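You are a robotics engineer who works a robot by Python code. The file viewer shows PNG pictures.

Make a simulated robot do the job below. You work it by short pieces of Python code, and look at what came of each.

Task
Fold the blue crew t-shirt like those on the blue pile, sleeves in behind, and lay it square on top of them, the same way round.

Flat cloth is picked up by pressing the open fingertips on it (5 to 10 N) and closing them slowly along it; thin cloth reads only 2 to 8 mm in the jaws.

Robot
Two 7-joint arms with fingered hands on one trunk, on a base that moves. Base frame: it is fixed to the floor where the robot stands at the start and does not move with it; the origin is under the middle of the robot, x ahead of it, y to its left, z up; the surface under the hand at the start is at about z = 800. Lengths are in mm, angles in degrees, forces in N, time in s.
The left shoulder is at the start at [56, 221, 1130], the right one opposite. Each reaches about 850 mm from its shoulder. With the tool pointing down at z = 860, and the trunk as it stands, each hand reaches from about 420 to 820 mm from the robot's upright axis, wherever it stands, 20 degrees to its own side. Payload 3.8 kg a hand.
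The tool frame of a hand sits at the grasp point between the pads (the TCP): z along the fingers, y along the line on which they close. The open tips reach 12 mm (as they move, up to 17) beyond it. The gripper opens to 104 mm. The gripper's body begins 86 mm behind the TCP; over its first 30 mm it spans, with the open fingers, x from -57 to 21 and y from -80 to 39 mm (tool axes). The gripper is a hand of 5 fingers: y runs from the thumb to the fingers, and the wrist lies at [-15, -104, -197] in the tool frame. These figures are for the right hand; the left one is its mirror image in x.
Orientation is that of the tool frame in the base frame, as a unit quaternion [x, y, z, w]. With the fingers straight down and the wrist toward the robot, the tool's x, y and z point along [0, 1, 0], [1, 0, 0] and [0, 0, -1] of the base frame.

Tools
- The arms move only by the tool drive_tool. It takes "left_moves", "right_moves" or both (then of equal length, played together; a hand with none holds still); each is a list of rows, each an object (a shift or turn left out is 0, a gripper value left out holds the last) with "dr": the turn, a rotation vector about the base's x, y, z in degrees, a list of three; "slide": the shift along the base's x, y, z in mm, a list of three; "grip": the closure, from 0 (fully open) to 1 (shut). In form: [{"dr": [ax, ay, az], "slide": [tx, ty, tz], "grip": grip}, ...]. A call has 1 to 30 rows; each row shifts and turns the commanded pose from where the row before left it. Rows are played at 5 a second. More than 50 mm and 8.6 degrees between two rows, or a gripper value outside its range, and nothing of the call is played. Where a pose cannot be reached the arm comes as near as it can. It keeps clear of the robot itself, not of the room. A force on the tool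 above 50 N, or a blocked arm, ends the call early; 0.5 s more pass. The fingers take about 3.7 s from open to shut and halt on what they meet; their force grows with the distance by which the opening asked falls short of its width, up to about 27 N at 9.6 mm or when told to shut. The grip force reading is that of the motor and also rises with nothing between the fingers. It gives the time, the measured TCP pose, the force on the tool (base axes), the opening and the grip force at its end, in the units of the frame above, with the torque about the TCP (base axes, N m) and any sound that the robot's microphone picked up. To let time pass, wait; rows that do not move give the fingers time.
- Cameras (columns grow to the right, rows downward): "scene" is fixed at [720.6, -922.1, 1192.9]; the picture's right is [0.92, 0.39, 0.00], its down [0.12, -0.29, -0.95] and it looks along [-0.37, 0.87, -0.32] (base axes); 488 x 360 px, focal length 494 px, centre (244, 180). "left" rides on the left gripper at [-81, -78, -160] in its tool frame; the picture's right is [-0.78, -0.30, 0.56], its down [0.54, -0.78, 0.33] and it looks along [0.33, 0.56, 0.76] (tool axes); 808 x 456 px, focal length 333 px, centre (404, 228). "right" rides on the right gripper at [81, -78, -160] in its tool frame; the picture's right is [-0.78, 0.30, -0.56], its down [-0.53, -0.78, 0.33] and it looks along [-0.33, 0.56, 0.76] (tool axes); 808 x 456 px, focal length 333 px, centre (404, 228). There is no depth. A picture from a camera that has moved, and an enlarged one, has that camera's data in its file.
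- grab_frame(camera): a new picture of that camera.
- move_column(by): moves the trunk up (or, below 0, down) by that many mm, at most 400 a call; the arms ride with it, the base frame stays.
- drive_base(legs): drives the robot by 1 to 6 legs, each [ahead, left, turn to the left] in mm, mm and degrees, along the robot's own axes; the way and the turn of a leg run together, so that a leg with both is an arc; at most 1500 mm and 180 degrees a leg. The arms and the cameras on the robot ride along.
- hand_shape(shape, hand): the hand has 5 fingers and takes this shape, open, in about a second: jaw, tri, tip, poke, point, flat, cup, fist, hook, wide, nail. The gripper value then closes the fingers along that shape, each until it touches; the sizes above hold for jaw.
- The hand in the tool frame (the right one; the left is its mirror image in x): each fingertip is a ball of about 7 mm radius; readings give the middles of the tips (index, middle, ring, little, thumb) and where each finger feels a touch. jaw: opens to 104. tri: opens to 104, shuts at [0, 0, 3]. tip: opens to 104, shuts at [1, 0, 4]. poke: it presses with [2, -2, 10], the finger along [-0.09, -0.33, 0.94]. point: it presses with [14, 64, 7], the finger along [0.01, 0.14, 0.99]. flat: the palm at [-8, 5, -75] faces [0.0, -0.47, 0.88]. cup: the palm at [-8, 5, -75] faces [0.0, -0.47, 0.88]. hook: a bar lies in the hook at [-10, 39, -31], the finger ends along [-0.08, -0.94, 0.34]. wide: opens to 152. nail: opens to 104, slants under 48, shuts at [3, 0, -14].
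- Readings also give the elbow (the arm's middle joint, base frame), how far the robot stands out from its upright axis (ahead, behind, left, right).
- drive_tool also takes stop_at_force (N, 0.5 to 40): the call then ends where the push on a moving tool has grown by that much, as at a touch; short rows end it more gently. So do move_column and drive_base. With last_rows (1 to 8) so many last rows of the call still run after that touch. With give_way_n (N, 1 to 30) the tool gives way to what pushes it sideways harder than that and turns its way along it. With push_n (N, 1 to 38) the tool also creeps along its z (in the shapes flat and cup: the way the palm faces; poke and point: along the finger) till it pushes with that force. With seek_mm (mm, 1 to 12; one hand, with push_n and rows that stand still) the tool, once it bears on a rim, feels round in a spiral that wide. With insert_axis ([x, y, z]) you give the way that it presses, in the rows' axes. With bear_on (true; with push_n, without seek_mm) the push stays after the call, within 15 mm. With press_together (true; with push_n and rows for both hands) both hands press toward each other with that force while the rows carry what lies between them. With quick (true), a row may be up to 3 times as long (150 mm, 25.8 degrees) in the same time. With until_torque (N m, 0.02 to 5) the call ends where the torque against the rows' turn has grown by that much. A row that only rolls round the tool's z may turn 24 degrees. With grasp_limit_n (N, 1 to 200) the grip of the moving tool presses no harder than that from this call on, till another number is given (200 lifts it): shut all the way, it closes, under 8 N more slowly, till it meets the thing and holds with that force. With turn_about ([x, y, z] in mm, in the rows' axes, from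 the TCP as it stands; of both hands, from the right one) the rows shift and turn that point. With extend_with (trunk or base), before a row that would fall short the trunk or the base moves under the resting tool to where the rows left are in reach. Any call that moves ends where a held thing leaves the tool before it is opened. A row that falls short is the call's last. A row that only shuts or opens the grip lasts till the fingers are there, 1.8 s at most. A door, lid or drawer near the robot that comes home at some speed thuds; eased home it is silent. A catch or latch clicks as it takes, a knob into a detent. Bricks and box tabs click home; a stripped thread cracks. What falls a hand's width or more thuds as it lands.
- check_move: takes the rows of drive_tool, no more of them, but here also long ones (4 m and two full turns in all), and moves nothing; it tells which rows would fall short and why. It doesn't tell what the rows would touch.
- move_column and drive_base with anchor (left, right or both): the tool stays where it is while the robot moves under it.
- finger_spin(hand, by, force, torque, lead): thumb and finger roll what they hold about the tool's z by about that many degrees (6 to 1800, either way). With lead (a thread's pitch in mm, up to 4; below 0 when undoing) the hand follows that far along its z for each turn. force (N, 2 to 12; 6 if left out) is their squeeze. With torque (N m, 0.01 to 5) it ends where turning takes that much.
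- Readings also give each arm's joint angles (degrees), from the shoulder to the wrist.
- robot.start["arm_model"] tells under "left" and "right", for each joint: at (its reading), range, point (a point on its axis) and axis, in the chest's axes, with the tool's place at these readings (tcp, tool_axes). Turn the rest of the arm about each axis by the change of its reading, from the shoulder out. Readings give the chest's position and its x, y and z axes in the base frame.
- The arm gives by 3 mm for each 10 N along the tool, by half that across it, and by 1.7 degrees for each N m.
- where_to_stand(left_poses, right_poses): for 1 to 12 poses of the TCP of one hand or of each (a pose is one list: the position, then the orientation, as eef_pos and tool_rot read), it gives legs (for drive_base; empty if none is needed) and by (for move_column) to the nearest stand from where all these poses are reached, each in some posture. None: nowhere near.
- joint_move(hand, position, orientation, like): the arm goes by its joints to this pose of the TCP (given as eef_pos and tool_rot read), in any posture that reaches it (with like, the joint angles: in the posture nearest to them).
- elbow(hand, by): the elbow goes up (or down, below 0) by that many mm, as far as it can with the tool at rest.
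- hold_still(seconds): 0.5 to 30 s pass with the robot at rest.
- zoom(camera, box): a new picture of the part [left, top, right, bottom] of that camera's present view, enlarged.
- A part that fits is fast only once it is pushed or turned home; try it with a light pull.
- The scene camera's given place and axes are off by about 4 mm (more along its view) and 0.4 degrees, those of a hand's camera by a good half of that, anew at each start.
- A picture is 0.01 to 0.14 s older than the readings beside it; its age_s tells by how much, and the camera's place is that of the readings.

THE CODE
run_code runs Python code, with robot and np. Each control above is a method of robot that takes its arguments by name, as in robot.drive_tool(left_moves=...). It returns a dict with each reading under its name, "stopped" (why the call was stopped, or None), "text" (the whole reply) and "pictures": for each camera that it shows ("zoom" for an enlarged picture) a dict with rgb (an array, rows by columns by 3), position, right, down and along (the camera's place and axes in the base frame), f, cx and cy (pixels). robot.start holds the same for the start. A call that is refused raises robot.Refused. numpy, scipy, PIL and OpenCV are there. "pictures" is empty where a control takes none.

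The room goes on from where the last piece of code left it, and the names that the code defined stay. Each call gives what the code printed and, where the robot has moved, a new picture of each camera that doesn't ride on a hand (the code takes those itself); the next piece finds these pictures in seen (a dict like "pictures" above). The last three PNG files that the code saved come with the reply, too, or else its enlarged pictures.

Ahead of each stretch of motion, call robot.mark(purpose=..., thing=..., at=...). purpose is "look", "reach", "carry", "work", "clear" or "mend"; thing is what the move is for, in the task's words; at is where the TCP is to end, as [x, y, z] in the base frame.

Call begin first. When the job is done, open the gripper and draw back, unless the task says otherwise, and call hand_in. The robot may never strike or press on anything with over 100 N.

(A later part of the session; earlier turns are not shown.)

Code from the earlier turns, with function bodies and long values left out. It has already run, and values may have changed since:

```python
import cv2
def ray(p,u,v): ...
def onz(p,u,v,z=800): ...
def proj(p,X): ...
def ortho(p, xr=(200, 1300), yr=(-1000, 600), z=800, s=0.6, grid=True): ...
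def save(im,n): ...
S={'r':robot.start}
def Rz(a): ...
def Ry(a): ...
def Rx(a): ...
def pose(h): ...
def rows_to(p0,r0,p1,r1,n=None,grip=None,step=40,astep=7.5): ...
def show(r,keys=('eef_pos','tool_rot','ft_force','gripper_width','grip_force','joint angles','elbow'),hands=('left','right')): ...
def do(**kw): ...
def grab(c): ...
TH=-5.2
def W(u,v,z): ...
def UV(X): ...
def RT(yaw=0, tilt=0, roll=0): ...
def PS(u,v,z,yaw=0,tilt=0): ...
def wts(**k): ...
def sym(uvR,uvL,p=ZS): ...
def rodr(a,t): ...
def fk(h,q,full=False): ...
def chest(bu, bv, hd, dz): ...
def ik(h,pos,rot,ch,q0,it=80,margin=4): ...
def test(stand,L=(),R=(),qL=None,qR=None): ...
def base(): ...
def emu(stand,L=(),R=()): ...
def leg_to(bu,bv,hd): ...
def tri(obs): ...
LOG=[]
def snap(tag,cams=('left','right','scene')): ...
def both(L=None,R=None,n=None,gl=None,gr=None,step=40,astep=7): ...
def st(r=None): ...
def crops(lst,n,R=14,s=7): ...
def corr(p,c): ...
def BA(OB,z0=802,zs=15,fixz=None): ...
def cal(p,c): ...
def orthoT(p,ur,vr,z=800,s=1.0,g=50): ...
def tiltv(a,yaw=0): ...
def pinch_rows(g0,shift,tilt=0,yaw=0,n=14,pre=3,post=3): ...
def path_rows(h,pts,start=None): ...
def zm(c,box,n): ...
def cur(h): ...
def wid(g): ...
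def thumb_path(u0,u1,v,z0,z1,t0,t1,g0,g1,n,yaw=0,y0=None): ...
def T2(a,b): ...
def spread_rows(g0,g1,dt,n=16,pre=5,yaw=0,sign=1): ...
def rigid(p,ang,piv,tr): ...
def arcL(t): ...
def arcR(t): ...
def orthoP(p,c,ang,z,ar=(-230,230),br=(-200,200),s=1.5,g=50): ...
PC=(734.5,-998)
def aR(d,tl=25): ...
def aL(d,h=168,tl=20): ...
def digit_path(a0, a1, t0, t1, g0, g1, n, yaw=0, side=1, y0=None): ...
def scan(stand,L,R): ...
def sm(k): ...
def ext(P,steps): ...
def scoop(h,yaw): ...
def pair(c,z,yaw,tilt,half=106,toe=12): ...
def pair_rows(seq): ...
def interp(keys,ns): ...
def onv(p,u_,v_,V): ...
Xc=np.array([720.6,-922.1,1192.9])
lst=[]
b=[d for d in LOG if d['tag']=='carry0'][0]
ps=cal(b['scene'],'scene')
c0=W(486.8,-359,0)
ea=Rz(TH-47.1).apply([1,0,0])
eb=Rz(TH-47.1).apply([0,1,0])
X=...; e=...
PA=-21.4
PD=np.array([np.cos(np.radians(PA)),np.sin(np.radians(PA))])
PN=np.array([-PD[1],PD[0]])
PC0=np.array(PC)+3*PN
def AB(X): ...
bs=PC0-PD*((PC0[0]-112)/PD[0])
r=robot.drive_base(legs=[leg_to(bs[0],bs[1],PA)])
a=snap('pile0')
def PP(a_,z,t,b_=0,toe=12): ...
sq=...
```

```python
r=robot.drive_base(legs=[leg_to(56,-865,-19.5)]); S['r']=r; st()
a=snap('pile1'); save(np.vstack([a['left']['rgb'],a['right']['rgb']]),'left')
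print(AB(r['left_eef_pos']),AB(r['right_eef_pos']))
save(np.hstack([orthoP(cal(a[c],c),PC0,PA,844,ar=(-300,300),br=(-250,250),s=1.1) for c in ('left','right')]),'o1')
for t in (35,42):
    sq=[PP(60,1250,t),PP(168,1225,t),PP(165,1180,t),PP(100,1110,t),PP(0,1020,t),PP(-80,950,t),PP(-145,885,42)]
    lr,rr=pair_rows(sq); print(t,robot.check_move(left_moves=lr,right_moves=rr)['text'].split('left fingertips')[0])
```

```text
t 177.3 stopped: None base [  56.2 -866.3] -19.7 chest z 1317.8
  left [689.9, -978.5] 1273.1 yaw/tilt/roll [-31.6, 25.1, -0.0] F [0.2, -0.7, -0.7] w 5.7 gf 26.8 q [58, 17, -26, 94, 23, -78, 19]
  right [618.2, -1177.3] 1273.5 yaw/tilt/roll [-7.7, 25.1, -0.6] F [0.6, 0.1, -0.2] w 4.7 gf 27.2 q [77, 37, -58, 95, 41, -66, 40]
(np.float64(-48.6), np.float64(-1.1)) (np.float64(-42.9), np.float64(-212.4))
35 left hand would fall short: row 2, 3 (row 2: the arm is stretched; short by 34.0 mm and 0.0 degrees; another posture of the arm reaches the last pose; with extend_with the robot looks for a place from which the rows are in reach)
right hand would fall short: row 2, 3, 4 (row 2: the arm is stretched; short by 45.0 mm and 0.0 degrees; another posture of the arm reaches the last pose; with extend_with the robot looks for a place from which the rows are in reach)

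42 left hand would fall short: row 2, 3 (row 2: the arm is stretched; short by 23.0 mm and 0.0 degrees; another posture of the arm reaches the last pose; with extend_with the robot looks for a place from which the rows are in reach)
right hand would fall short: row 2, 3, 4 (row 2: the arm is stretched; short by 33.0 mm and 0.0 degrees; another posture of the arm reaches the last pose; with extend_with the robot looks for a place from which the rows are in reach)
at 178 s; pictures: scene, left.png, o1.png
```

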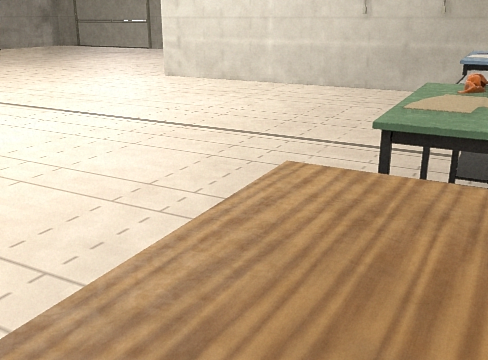

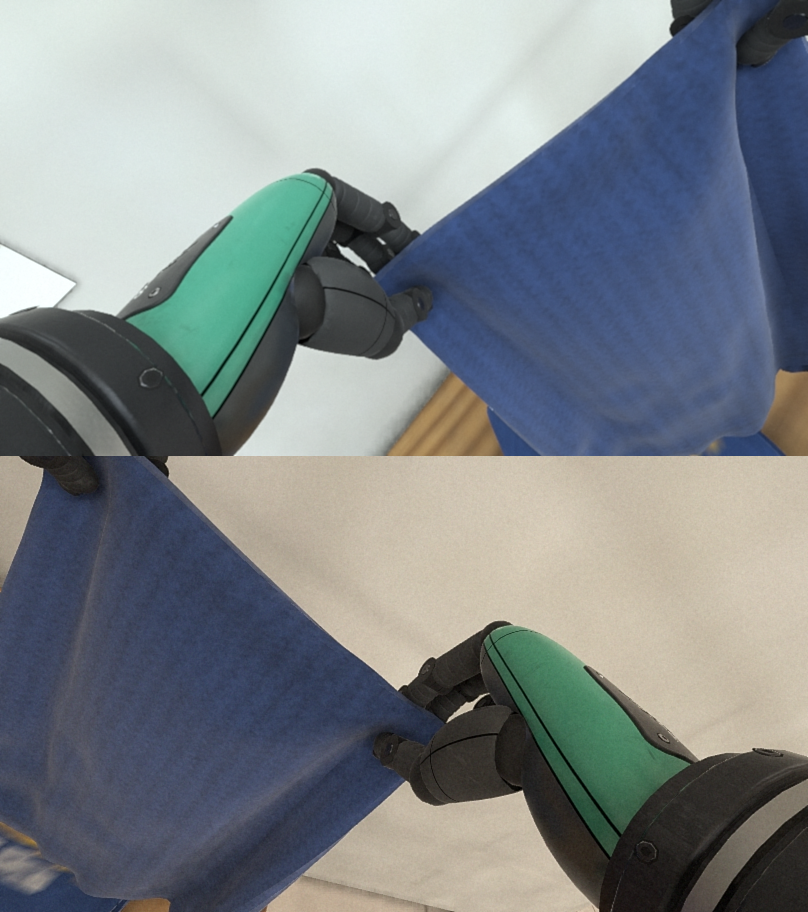

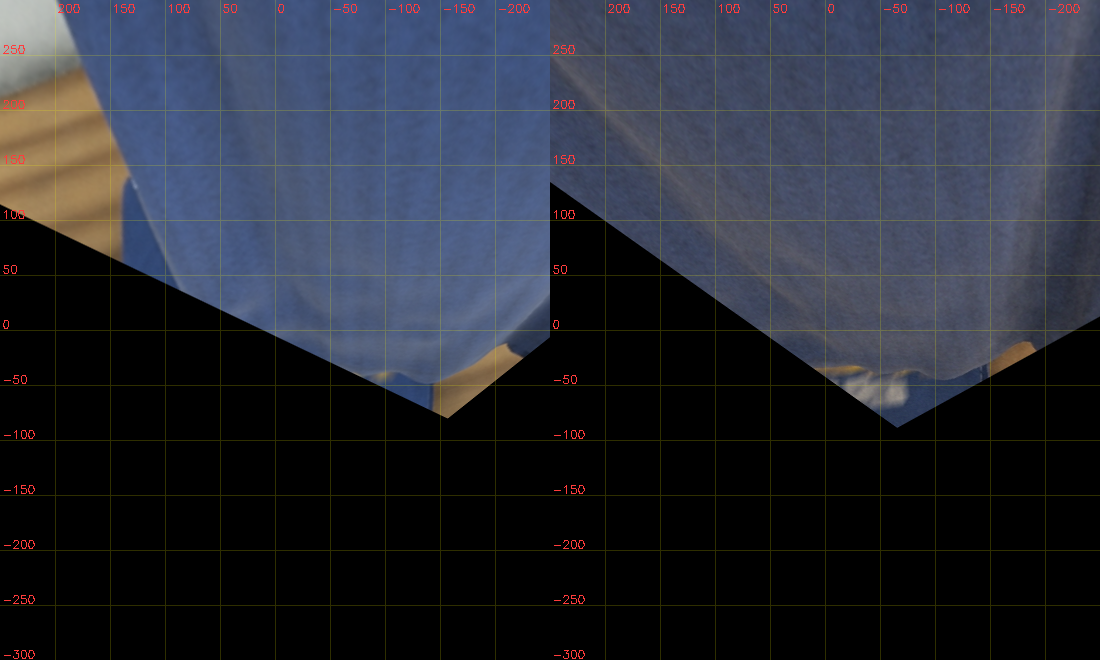

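```python
for t in ('pk3','lift2','pile1'):
    r_=[d for d in LOG if d['tag']==t][0]['r']; x,y,h=r_['robot x, y, heading']
    cp=Rz(-h).apply(np.array(r_['chest position'])-[x,y,0]); print(t,cp.round(1),np.degrees(np.arcsin(-r_['chest axes'][0][2])).round(1))
CH={0:(13.4,9.2)}
for t in (42,50,58):
  for A in (150,):
    for toe in (12,6):
        sq=[PP(60,1250,t,toe=toe),PP(A,1205,t,toe=toe),PP(A,1175,t,toe=toe),PP(A-30,1140,t,toe=toe)]
        lr,rr=pair_rows(sq); print(t,A,toe,robot.check_move(left_moves=lr,right_moves=rr)['text'].split('left fingertips')[0].replace('; another posture of the arm reaches the last pose; with extend_with the robot looks for a place from which the rows are in reach',''))
```

```text
pk3 [ 1.770e+01 -4.000e-01  1.138e+03] 9.0
lift2 [-7.5000e+00 -2.0000e-01  1.2249e+03] 4.0
pile1 [ -28.9    1.6 1317.8] 0.7
42 150 12 left hand would fall short: row 2, 3 (row 2: the arm is stretched; short by 6.0 mm and 0.0 degrees)
right hand would fall short: row 2, 3 (row 2: the arm is stretched; short by 16.0 mm and 0.0 degrees)

42 150 6 right hand would fall short: row 2, 3 (row 2: the arm is stretched; short by 19.0 mm and 0.0 degrees)

50 150 12 left hand would fall short: row 3 (row 3: the arm is stretched; short by 19.0 mm and 0.0 degrees)
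right hand would fall short: row 2, 3 (row 2: the arm is stretched; short by 9.0 mm and 0.0 degrees)

50 150 6 right hand would fall short: row 2, 3 (row 2: the arm is stretched; short by 12.0 mm and 0.0 degrees)

58 150 12 left hand would fall short: row 3 (row 3: the arm is stretched; short by 22.0 mm and 0.0 degrees)
right hand would fall short: row 2, 3 (row 2: the arm is stretched; short by 10.0 mm and 0.0 degrees)

58 150 6 right hand would fall short: row 2, 3 (row 2: the arm is stretched; short by 11.0 mm and 0.0 degrees)
at 180 s; pictures: scene
```

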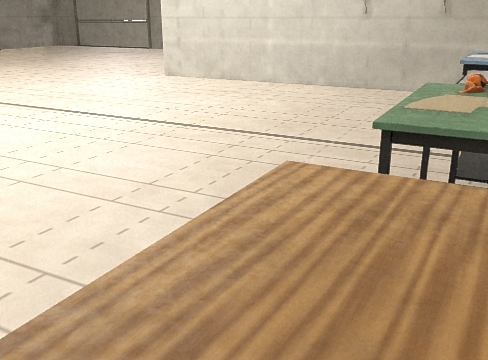

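```python
r=robot.move_column(by=-178,anchor='both'); S['r']=r; st(); print(AB(r['left_eef_pos']),AB(r['right_eef_pos']))
def chk(sq):
    lr,rr=pair_rows(sq); return robot.check_move(left_moves=lr,right_moves=rr)['text'].split('left fingertips')[0].replace('; another posture of the arm reaches the last pose; with extend_with the robot looks for a place from which the rows are in reach','')
for t in (42,50):
  for A in (175,190):
    print(t,A,chk([PP(60,1250,t,-2),PP(A,1195,t,-2),PP(A,1150,t,-2),PP(A-40,1125,t,-2),PP(0,1020,45,-2),PP(-146,875,45,-2)]))
```

```text
t 183.2 stopped: None base [  56.3 -866.3] -19.8 chest z 1134.4
  left [690.5, -981.9] 1273.7 yaw/tilt/roll [-31.6, 25.1, 0.3] F [0.4, -0.7, -0.8] w 5.7 gf 27.8 q [92, 11, -22, 84, 28, -97, 17]
  right [619.1, -1180.9] 1273.3 yaw/tilt/roll [-7.9, 25.1, -0.2] F [0.5, -0.2, -0.2] w 4.7 gf 27.0 q [106, 29, -49, 84, 52, -84, 32]
(np.float64(-46.8), np.float64(-4.1)) (np.float64(-40.7), np.float64(-215.4))
42 175 right hand would fall short: row 2, 3 (row 2: the arm is stretched; short by 15.0 mm and 0.0 degrees)

42 190 left hand would fall short: row 2, 3 (row 2: the arm is stretched; short by 21.0 mm and 0.0 degrees)
right hand would fall short: row 2, 3 (row 2: the arm is stretched; short by 33.0 mm and 0.0 degrees)

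50 175 every row is in reach

50 190 left hand would fall short: row 2 (row 2: the arm is stretched; short by 5.0 mm and 0.0 degrees)
right hand would fall short: row 2, 3 (row 2: the arm is stretched; short by 13.0 mm and 0.0 degrees)
at 183 s; pictures: scene
```

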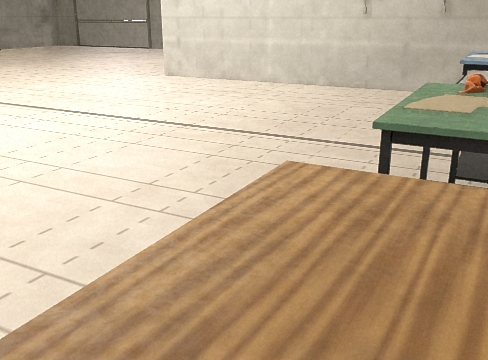

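```python
robot.mark(purpose='carry',thing='folded blue t-shirt onto the blue pile',at=W(*(PC0+PD*-145),875).tolist())
seq=[]
n=12
for k in np.linspace(0,1,n+1)[1:]:
    e=0.2*k+0.8*sm(k)
    seq.append(pair(PC0+PD*(-44+219*e)+PN*(-110*(1-e)),1273-78*k**1.5,-19.7+(PA+19.7)*e,25+25*e))
seq+=[PP(175,z,50) for z in (1188,1178,1168,1159)]
lr,rr=pair_rows(seq); c=robot.check_move(left_moves=lr,right_moves=rr); print(c['text'][:200])
if 'every row' in c['text']:
    r=do(left_moves=lr,right_moves=rr); st(); print(AB(r['left_eef_pos']),AB(r['right_eef_pos'])); b=snap('lay0')
    path=[(172,1149,50),(161,1140,50),(145,1133,49),(125,1128,48),(103,1124,47),(82,1119,46),(62,1112,45),(42,1100,44),(22,1083,43),(2,1062,42),(-18,1040,41),(-38,1016,40),(-57,992,40),(-74,970,40),(-86,954,40)]
    lr,rr=pair_rows([PP(*p) for p in path]); c=robot.check_move(left_moves=lr,right_moves=rr); print(c['text'][:200])
    if 'every row' in c['text'] and not r['stopped']:
        r=do(left_moves=lr,right_moves=rr); st(); print(AB(r['left_eef_pos']),AB(r['right_eef_pos']))
    a=snap('lay1'); save(np.vstack([b['left']['rgb'],b['right']['rgb']]),'z1'); save(np.vstack([a['left']['rgb'],a['right']['rgb']]),'left')
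    save(np.hstack([orthoP(cal(a[c],c),PC0,PA,865,ar=(-300,300),br=(-250,250),s=1.1) for c in ('left','right')]),'o1')
```

```text
every row is in reach
left fingertips at the last pose, as now bent (base frame): [[850.0, -1057.0, 1166.0], [863.0, -1040.0, 1165.0], [868.0, -1023.0, 1164.0], [870.0, -1005.0, 1172.0], [844.0, -1040
t 187.1 stopped: None base [  56.2 -866.3] -19.8 chest z 1136.6
  left [937.4, -960.0] 1157.8 yaw/tilt/roll [-33.3, 49.9, -0.2] F [0.6, -0.8, -0.5] w 5.7 gf 26.9 q [87, 12, -18, 38, 48, -30, -23]
  right [860.1, -1157.2] 1157.7 yaw/tilt/roll [-9.2, 49.7, -0.4] F [0.8, -0.4, 0.3] w 4.4 gf 27.3 q [101, -2, -67, 28, 19, -24, 50]
(np.float64(175.0), np.float64(106.4)) (np.float64(175.0), np.float64(-105.4))
every row is in reach
left fingertips at the last pose, as now bent (base frame): [[621.0, -936.0, 960.0], [631.0, -924.0, 960.0], [635.0, -907.0, 959.0], [638.0, -890.0, 969.0], [611.0, -922.0, 951.0
t 190.8 stopped: None base [  56.2 -866.3] -19.8 chest z 1136.3
  left [693.5, -865.0] 954.4 yaw/tilt/roll [-33.4, 40.0, -0.2] F [0.3, -1.2, -0.3] w 5.7 gf 27.0 q [18, 30, -4, 120, 28, -46, 8]
  right [616.3, -1062.5] 953.8 yaw/tilt/roll [-9.4, 40.5, -0.2] F [1.2, -0.3, 0.6] w 4.4 gf 27.2 q [72, 34, -78, 113, -6, -68, 78]
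(np.float64(-86.7), np.float64(105.9)) (np.float64(-86.5), np.float64(-106.2))
at 191 s; pictures: scene, z1.png, left.png, o1.png
```

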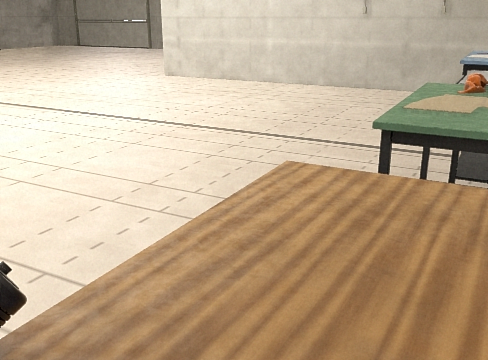

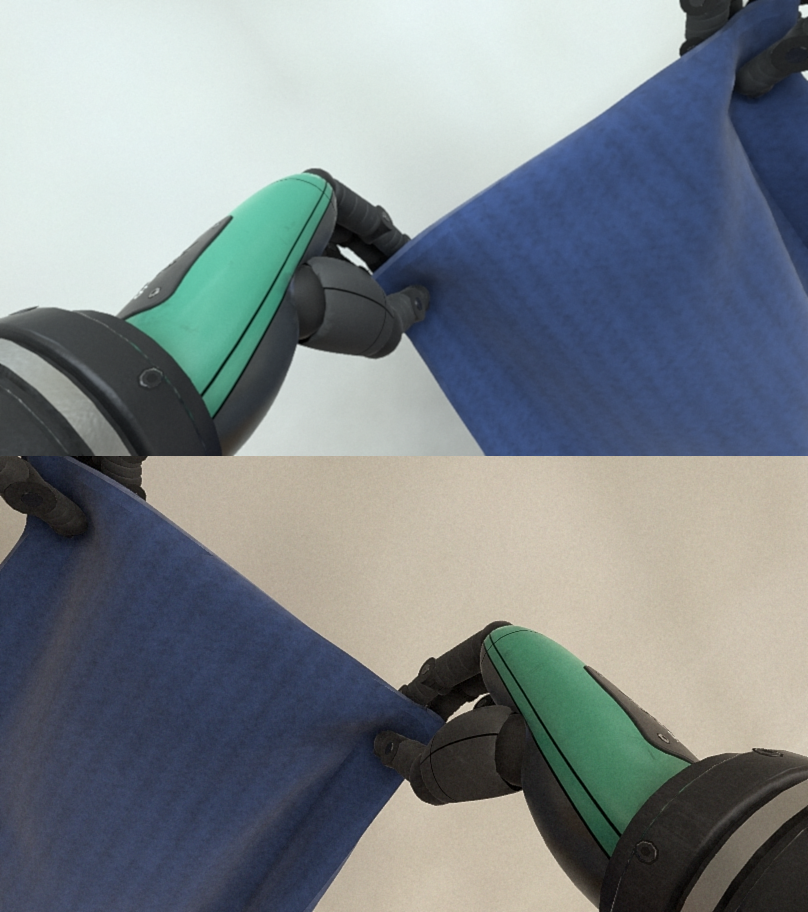

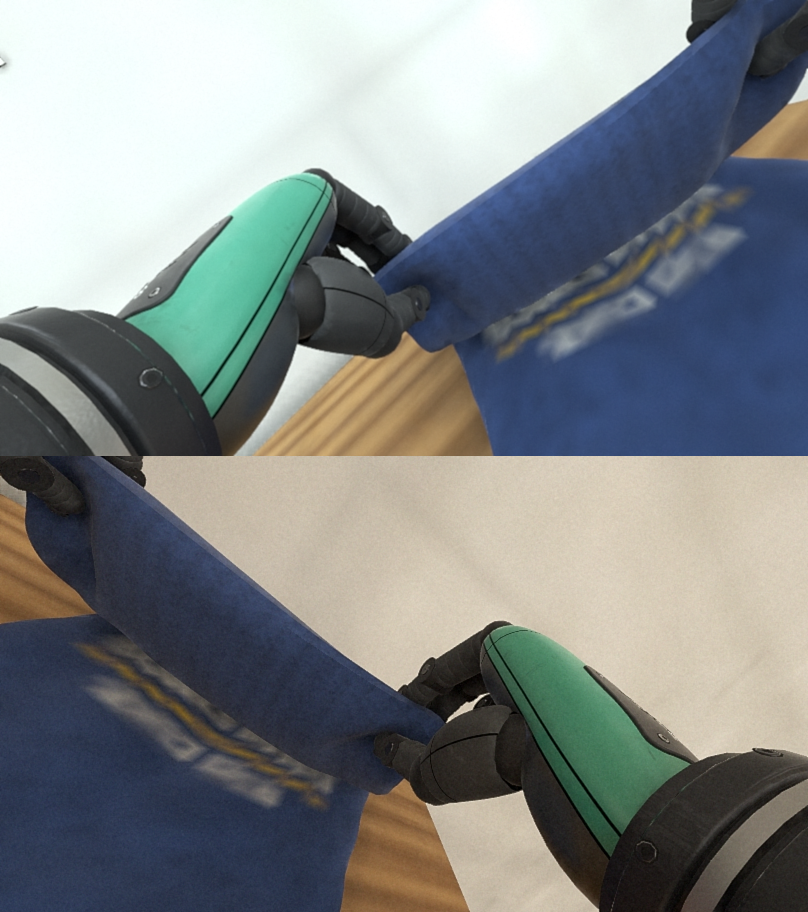

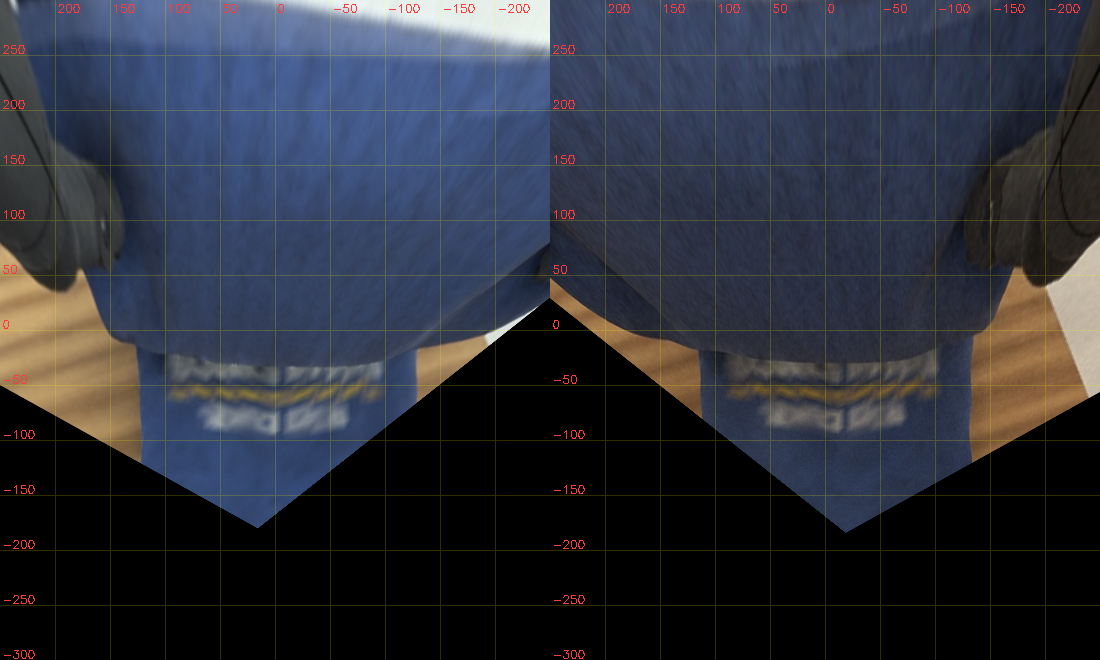

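```python
o1=np.hstack([orthoP(cal(a[c],c),PC0,PA,848,ar=(-200,50),br=(-200,200),s=1.4) for c in ('left','right')])
path=[(-97,940,40,-1),(-109,924,40,-2),(-120,909,40,-3),(-129,896,40,-4),(-136,886,40,-4),(-140,880,40,-4)]
lr,rr=pair_rows([PP(*p) for p in path]); c=robot.check_move(left_moves=lr,right_moves=rr); print(c['text'][:200])
if 'every row' in c['text']:
    r=do(left_moves=lr,right_moves=rr); st(); print(AB(r['left_eef_pos']),AB(r['right_eef_pos']))
a=snap('lay2'); save(np.vstack([a['left']['rgb'],a['right']['rgb']]),'left')
save(np.vstack([o1,np.hstack([orthoP(cal(a[c],c),PC0,PA,848,ar=(-250,250),br=(-200,200),s=1.4) for c in ('left','right')])]),'o1')
```

```text
every row is in reach
left fingertips at the last pose, as now bent (base frame): [[572.0, -916.0, 886.0], [581.0, -903.0, 885.0], [586.0, -886.0, 884.0], [589.0, -869.0, 894.0], [562.0, -902.0, 877.0
t 192.5 stopped: None base [  56.2 -866.3] -19.8 chest z 1135.9
  left [642.5, -849.6] 880.1 yaw/tilt/roll [-33.7, 40.3, 0.3] F [0.6, -1.4, 0.7] w 5.7 gf 26.9 q [0, 29, -1, 124, 23, -34, 6]
  right [565.2, -1047.3] 880.9 yaw/tilt/roll [-9.6, 39.6, 0.3] F [2.2, -0.5, 2.1] w 4.2 gf 26.8 q [64, 36, -84, 118, -19, -71, 86]
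(np.float64(-139.8), np.float64(101.6)) (np.float64(-139.6), np.float64(-110.7))
at 193 s; pictures: scene, left.png, o1.png
```

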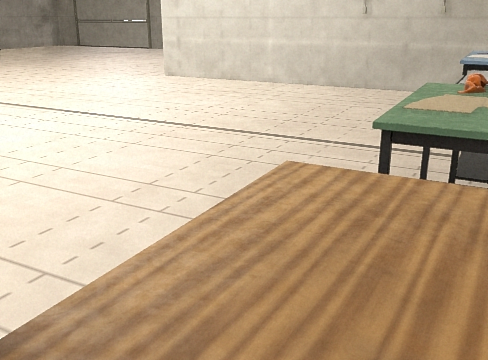

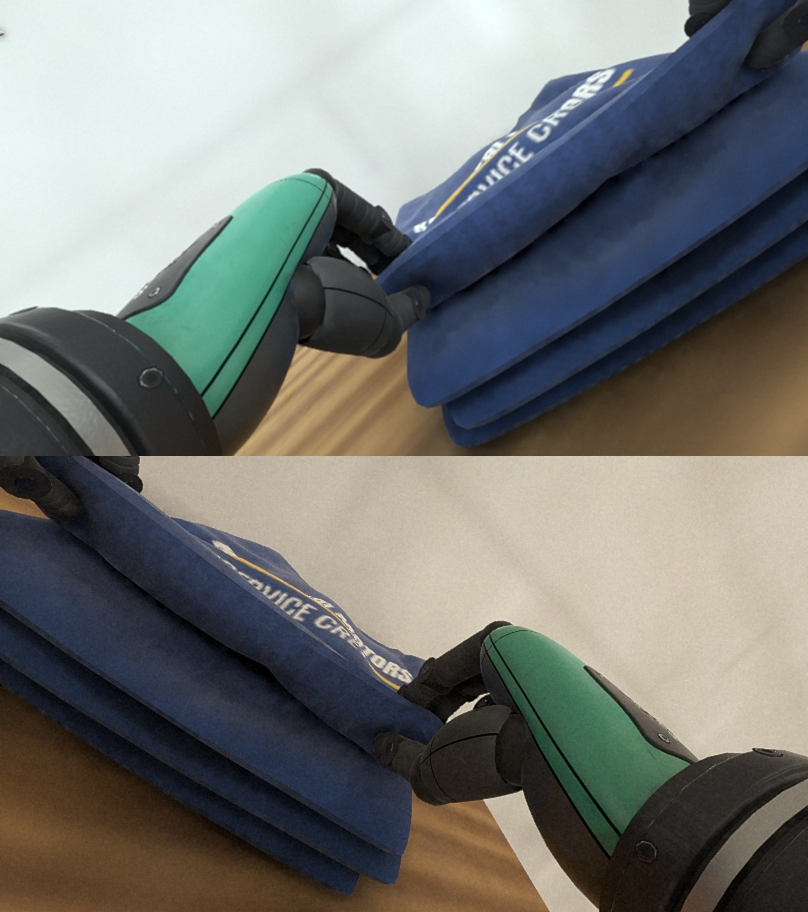

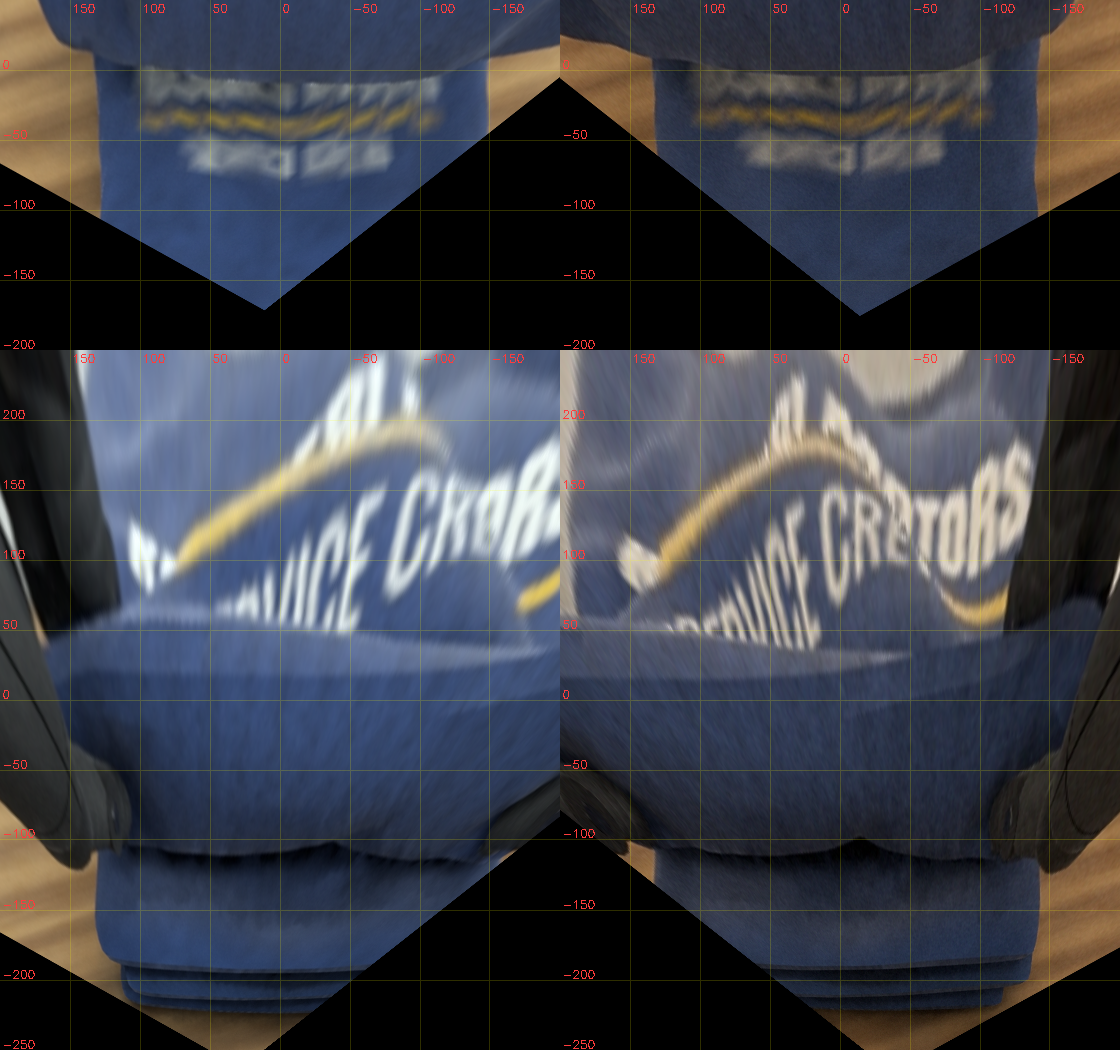

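```python
ZL=zm('left',[380,30,700,260],'z1'); ZR=zm('right',[140,40,460,270],'z2')
pl=cal(a['left'],'left'); pr=cal(a['right'],'right'); print(AB(pl['position']),pl['position'][2],AB(pr['position']),pr['position'][2])
def level(p,f=900,pitch=-12,size=(1000,330)):
    al=(Rz(TH+PA)*Ry(-pitch)).apply([1,0,0]); rt=Rz(TH+PA).apply([0,-1,0]); dn=np.cross(al,rt)
    q={'position':p['position'],'along':al,'right':rt,'down':dn,'f':f,'cx':size[0]/2,'cy':size[1]/2}
    U,V=np.meshgrid(np.arange(size[0]),np.arange(size[1])); D=al+rt*((U-q['cx'])/f)[...,None]+dn*((V-q['cy'])/f)[...,None]
    uv,w=proj(p,p['position']+D*100); uv[w<=0]=-10
    q['rgb']=cv2.remap(np.ascontiguousarray(p['rgb']),uv[...,0].astype('f4'),uv[...,1].astype('f4'),cv2.INTER_CUBIC); return q
QL=level(pl,pitch=-16); QR=level(pr,pitch=-16); save(np.vstack([QL['rgb'],QR['rgb']]),'o1')
```

```text
(np.float64(-316.7), np.float64(56.7)) 954.081057988713 (np.float64(-315.4), np.float64(-65.0)) 950.712870058293
at 193 s; pictures: z1.png, z2.png, o1.png
```

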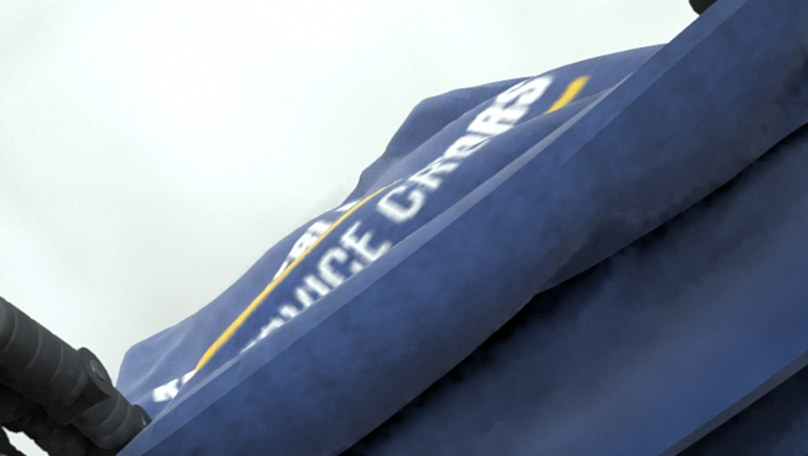

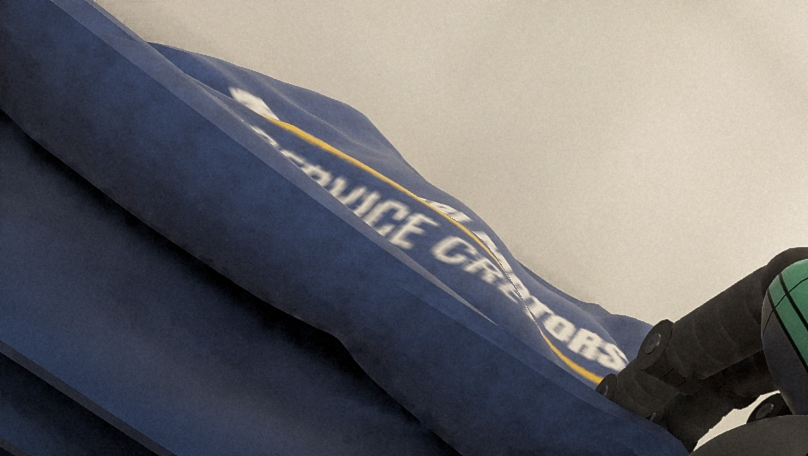

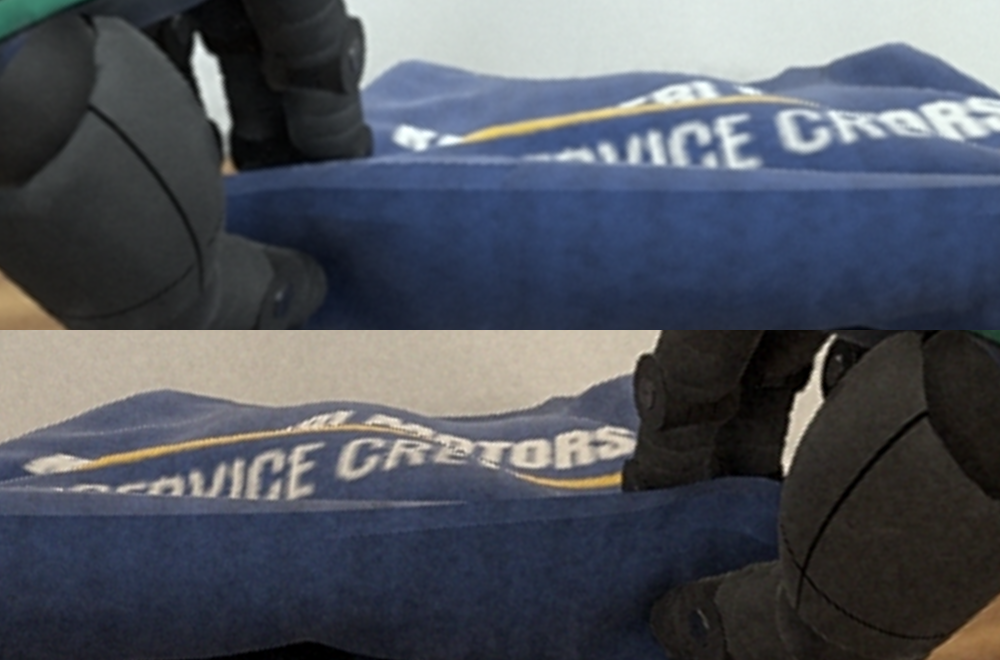

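```python
def TL(l,r_):
    X,e=tri([(QL,l),(QR,(r_[0],r_[1]-330))]); return AB(X),X[2],e
print('K',TL((410,136),(45,465)))
print('yellow left',TL((463,141),(78,468)))
print('E of SERVICE',TL((738,140),(299,472)))
print('C of CREW',TL((795,130),(350,460)))
print('hump yellow',TL((790,100),(350,428)))
print('R of MOTORS',TL((945,120),(580,448)))
print('left shoulder',TL((412,60),(165,390)))
```

```text
K ((np.float64(-23.4), np.float64(87.0)), np.float64(878.8), [[0.0, 3.9], [-0.1, -3.9]])
yellow left ((np.float64(-39.3), np.float64(68.4)), np.float64(881.4), [[-0.0, 3.1], [-0.0, -3.1]])
E of SERVICE ((np.float64(-74.6), np.float64(-9.6)), np.float64(890.1), [[-0.0, 6.3], [-0.1, -6.3]])
C of CREW ((np.float64(-77.3), np.float64(-24.2)), np.float64(893.9), [[-0.1, 5.4], [-0.0, -5.4]])
hump yellow ((np.float64(-72.2), np.float64(-23.8)), np.float64(901.4), [[-0.1, 4.5], [-0.0, -4.5]])
R of MOTORS ((np.float64(-24.9), np.float64(-91.5)), np.float64(884.8), [[-0.1, 3.5], [0.0, -3.5]])
left shoulder ((np.float64(125.8), np.float64(100.2)), np.float64(879.7), [[0.0, 3.2], [-0.1, -3.2]])
at 193 s; pictures: none, as the robot has not moved
```

```python
path=[(-145,881,41,-3),(-150,880,42,-2),(-155,879,43,-1),(-159,878,44,-1),(-161,877,45,-1)]
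lr,rr=pair_rows([PP(*p) for p in path]); c=robot.check_move(left_moves=lr,right_moves=rr); print(c['text'][:100])
if 'every row' in c['text']:
    r=do(left_moves=lr,right_moves=rr); st(); print(AB(r['left_eef_pos']),AB(r['right_eef_pos']))
a=snap('lay3'); save(np.vstack([a['left']['rgb'],a['right']['rgb']]),'left')
pl=cal(a['left'],'left'); pr=cal(a['right'],'right')
QL=level(pl,f=700,pitch=-20,size=(1000,450)); QR=level(pr,f=700,pitch=-20,size=(1000,450)); save(np.vstack([QL['rgb'],QR['rgb']]),'o1')
```

```text
every row is in reach
left fingertips at the last pose, as now bent (base frame): [[554.0, -903.0, 8
t 194.1 stopped: None base [  56.2 -866.3] -19.8 chest z 1135.9
  left [624.1, -838.4] 876.8 yaw/tilt/roll [-33.3, 44.6, 0.0] F [1.2, -2.0, 0.9] w 5.7 gf 27.0 q [-8, 28, 1, 127, 23, -25, 6]
  right [546.3, -1035.7] 877.6 yaw/tilt/roll [-9.3, 45.0, -0.2] F [2.5, -0.7, 2.8] w 4.2 gf 26.9 q [60, 36, -87, 120, -30, -73, 89]
(np.float64(-161.0), np.float64(105.3)) (np.float64(-161.5), np.float64(-106.8))
at 194 s; pictures: scene, left.png, o1.png
```

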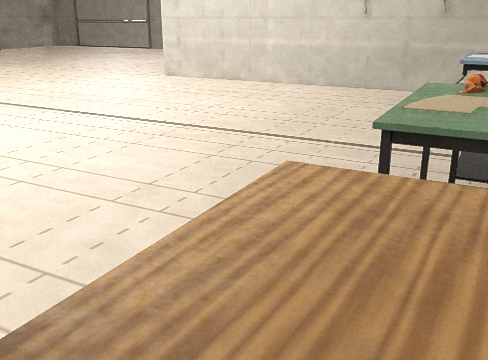

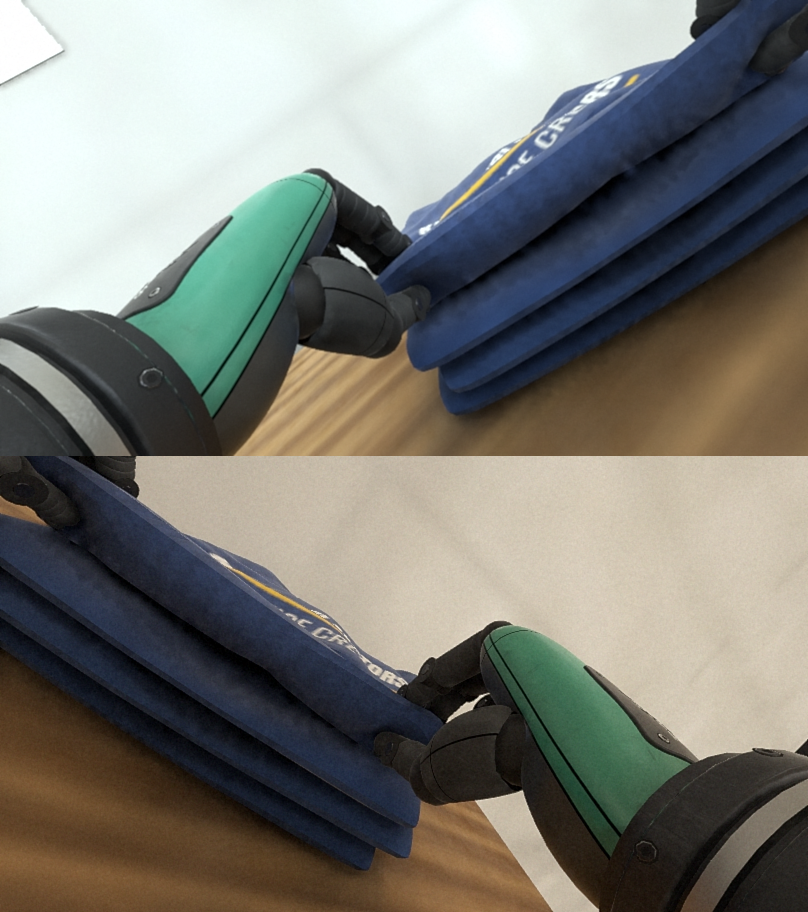

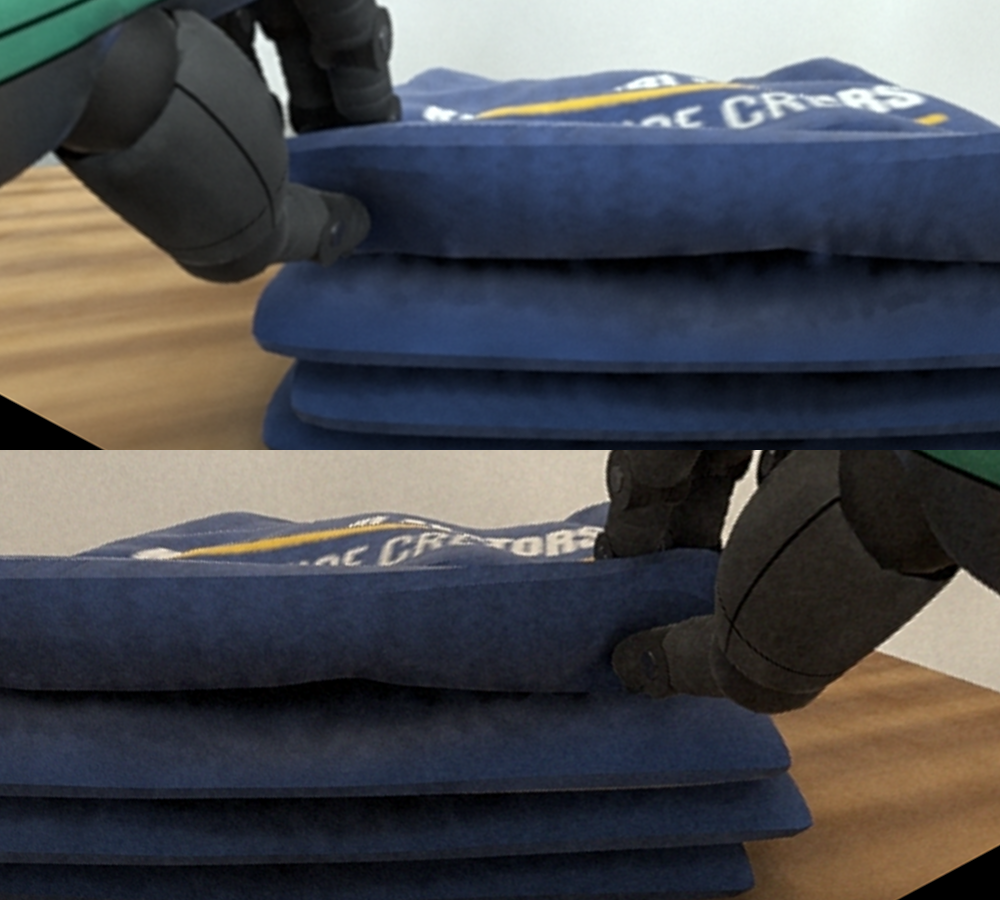

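```python
def TL(l,r_):
    X,e=tri([(QL,l),(QR,(r_[0],r_[1]-450))]); return AB(X),X[2],e
print('K',TL((435,113),(148,553)))
print('yellow left',TL((478,114),(175,554)))
print('E of SERVICE',TL((693,116),(352,557)))
print('C of CREW',TL((742,112),(397,552)))
print('hump yellow',TL((738,86),(397,526)))
print('R of MOTORS',TL((868,99),(558,543)))
print('left shoulder',TL((436,68),(232,512)))
print('pile edge',[AB(onz(QL,500,364,z)) for z in (840,846,852)])
print(S['r']['left_ft_torque'],S['r']['right_ft_torque'])
```

```text
K ((np.float64(-41.4), np.float64(89.5)), np.float64(879.0), [[-0.1, 3.2], [-0.1, -3.2]])
yellow left ((np.float64(-57.7), np.float64(70.4)), np.float64(881.6), [[-0.1, 3.6], [-0.1, -3.7]])
E of SERVICE ((np.float64(-91.0), np.float64(-8.8)), np.float64(886.9), [[-0.4, 5.2], [-0.0, -5.3]])
C of CREW ((np.float64(-93.6), np.float64(-25.4)), np.float64(889.0), [[-0.4, 4.9], [0.0, -4.9]])
hump yellow ((np.float64(-87.4), np.float64(-25.0)), np.float64(897.3), [[-0.5, 4.9], [-0.0, -4.9]])
R of MOTORS ((np.float64(-64.6), np.float64(-85.0)), np.float64(888.1), [[-0.7, 5.9], [0.2, -6.0]])
left shoulder ((np.float64(89.5), np.float64(100.3)), np.float64(880.9), [[-0.0, 2.9], [-0.2, -3.0]])
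pile edge [(np.float64(-180.5), np.float64(61.3)), (np.float64(-190.4), np.float64(61.3)), (np.float64(-200.3), np.float64(61.3))]
[-0.04, -0.06, -0.05] [0.05, 0.12, 0.1]
at 194 s; pictures: none, as the robot has not moved
```

```python
path=[(-158,878,45,-2),(-154,879,45,-3),(-151,880,45,-3),(-149,880,45,-3)]
lr,rr=pair_rows([PP(*p) for p in path]); r=do(left_moves=lr,right_moves=rr); st(); b=snap('lay4')
robot.mark(purpose='clear',thing='folded blue t-shirt on the blue pile',at=W(*(PC0+PD*-260),960).tolist())
rows={}
for h,yaw in (('left',PA-12),('right',PA+12)):
    u,v,z,_,t,_=cur(h); t0=np.array([u,v,z])+(Rz(-TH)*RT(yaw,t)).apply([0,-4,3]); d=np.r_[PD,0]
    P_=digit_path(t0,t0+[0,0,-1],45,45,0.95,0.62,6,yaw=yaw,side=-1,y0=-4)
    p=np.array(P_[-1]['p'][:3])
    P_+=[{'p':(*(p-d*k+[0,0,hh]),yaw,tt),'g':0.62} for k,hh,tt in [(8,-1,45),(20,-2,45),(34,-3,45),(48,-3,45),(62,-1,44),(76,6,42),(88,20,38),(96,42,33),(100,70,28)]]
    rows[h+'_moves']=path_rows(h,P_)
c=robot.check_move(**rows); print(c['text'][:400])
if 'every row' in c['text']:
    r=do(**rows); st()
a=snap('rel5'); save(np.vstack([a['left']['rgb'],a['right']['rgb']]),'left')
save(np.hstack([orthoP(cal(a[c],c),PC0,PA,878,ar=(-250,250),br=(-200,200),s=1.4) for c in ('left','right')]),'o1')
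```

```text
t 195.3 stopped: None base [  56.2 -866.3] -19.8 chest z 1135.9
  left [633.6, -845.6] 880.7 yaw/tilt/roll [-33.2, 45.1, -0.2] F [-0.6, -0.8, 1.1] w 5.7 gf 27.0 q [-4, 28, 0, 125, 23, -26, 6]
  right [555.8, -1041.8] 879.2 yaw/tilt/roll [-9.3, 44.8, -0.1] F [-0.2, 0.3, 2.4] w 4.2 gf 27.1 q [60, 36, -86, 119, -28, -72, 89]
left hand would fall short: row 14, 15 (row 14: joint 4 at its end (1 is at the shoulder); short by 17.0 mm and 3.0 degrees; the last pose is in reach with the trunk moved by 50.0 mm; with extend_with the robot looks for a place from which the rows are in reach)
left fingertips at the last pose, as now bent (base frame): [[489.0, -878.0, 969.0], [497.0, -864.0, 968.0], [502.0, -848.0, 969.0], [507
at 195 s; pictures: scene, left.png, o1.png
```

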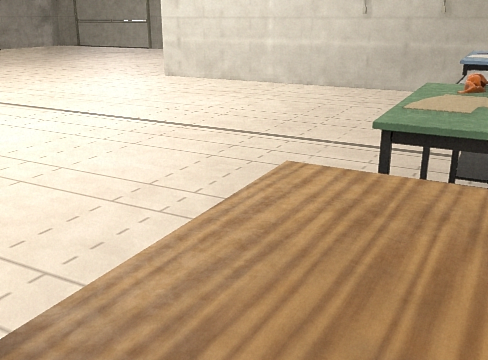

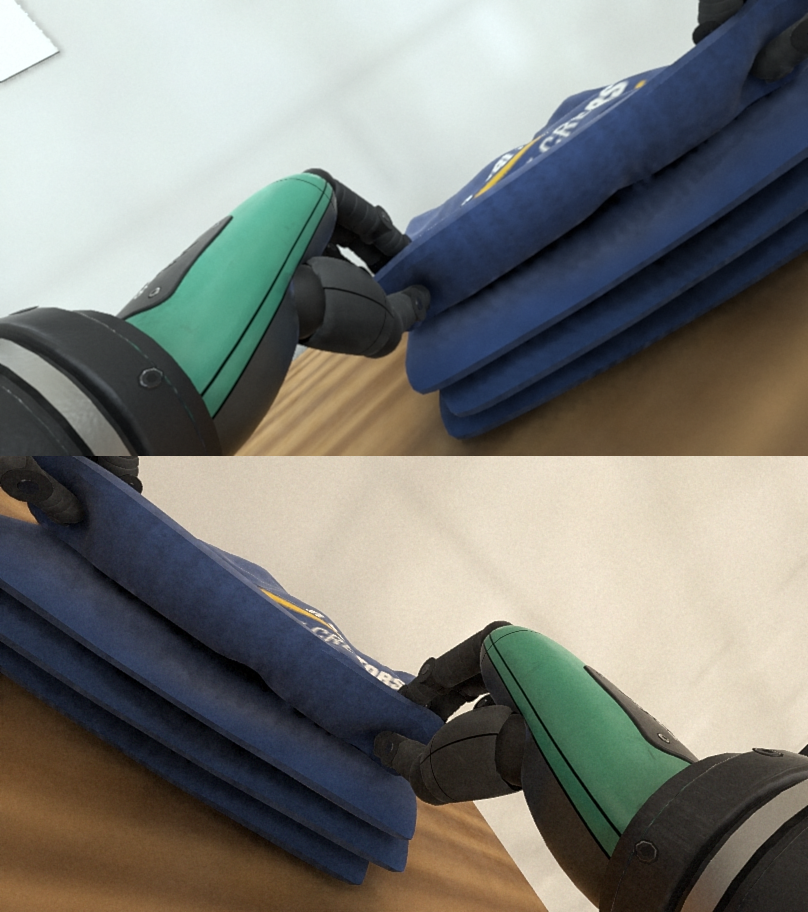

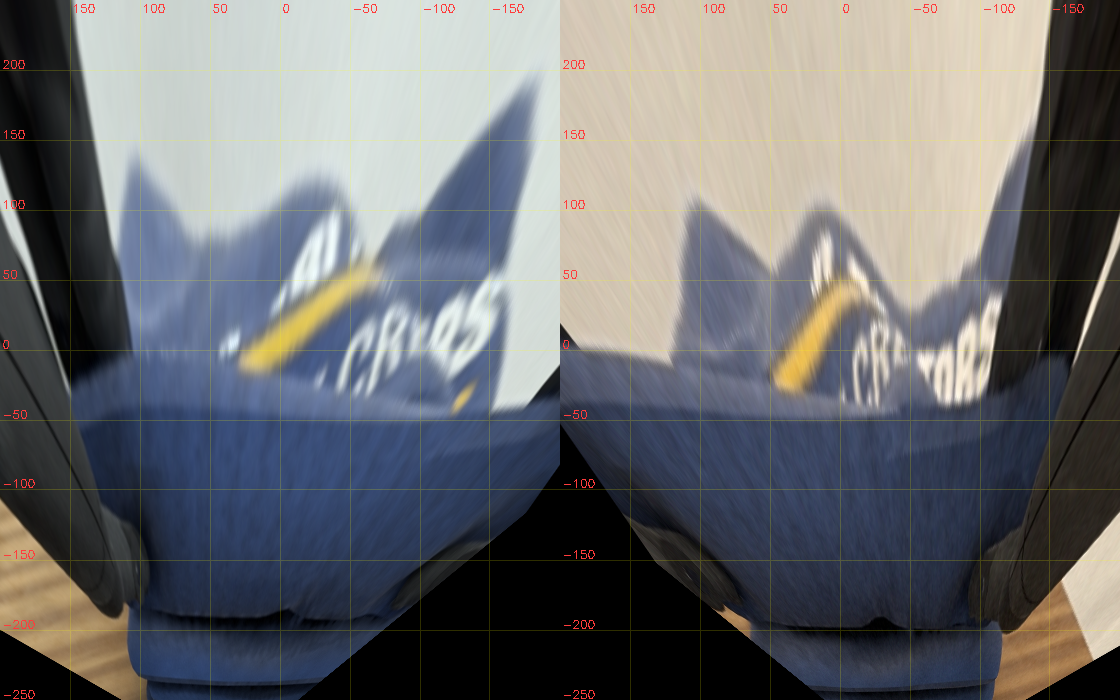

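```python
rows={}
for h,yaw,sg in (('left',PA-12,1),('right',PA+12,-1)):
    u,v,z,_,t,_=cur(h); t0=np.array([u,v,z])+(Rz(-TH)*RT(yaw,t)).apply([0,-4,3]); d=np.r_[PD,0]; nn=np.r_[PN,0]*sg
    P_=digit_path(t0,t0-d*8+[0,0,0],45,45,0.95,0.62,6,yaw=yaw,side=-1,y0=-4)
    p=np.array(P_[-1]['p'][:3])
    P_+=[{'p':(*(p-d*k+nn*o+[0,0,hh]),yaw,tt),'g':0.62} for k,o,hh,tt in [(10,0,-1,45),(22,2,-2,45),(35,5,-3,45),(48,9,-3,44),(59,14,0,42),(67,20,12,38),(70,26,34,32),(68,32,64,25),(60,38,98,18),(48,43,130,11),(36,47,156,6),(28,50,172,3)]]
    rows[h+'_moves']=path_rows(h,P_)
c=robot.check_move(**rows); print(c['text'][:400])
if 'every row' in c['text']:
    r=do(**rows); st(); print(AB(r['left_eef_pos']),AB(r['right_eef_pos']))
    a=snap('rel5'); save(np.vstack([a['left']['rgb'],a['right']['rgb']]),'left')
    save(np.hstack([orthoP(cal(a[c],c),PC0,PA,875,ar=(-250,250),br=(-200,200),s=1.4) for c in ('left','right')]),'o1')
```

```text
every row is in reach
left fingertips at the last pose, as now bent (base frame): [[568.0, -861.0, 1065.0], [577.0, -848.0, 1065.0], [582.0, -832.0, 1068.0], [591.0, -820.0, 1081.0], [556.0, -846.0, 1068.0]]
right fingertips at the last pose, as now bent (base frame): [[440.0, -1118.0, 1063.0], [431.0, -1136.0, 1064.0], [420.0, -1150.0, 1068.0], [418.0, -1163.0, 1080.0], [421.0, -1113.0, 1067.0]]
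t 200.2 stopped: None base [  56.2 -866.3] -19.8 chest z 1136.6
  left [633.7, -794.9] 1068.3 yaw/tilt/roll [-33.6, 2.9, -0.0] F [0.1, 0.0, -0.1] w 39.0 gf 0.2 q [59, 50, -16, 114, 60, -100, 19]
  right [522.9, -1078.7] 1067.0 yaw/tilt/roll [-9.3, 3.4, 0.6] F [0.2, 0.1, 0.5] w 38.7 gf 0.2 q [86, 31, -54, 113, 53, -100, 55]
(np.float64(-168.0), np.float64(149.3)) (np.float64(-167.6), np.float64(-155.3))
at 200 s; pictures: scene, left.png, o1.png
```

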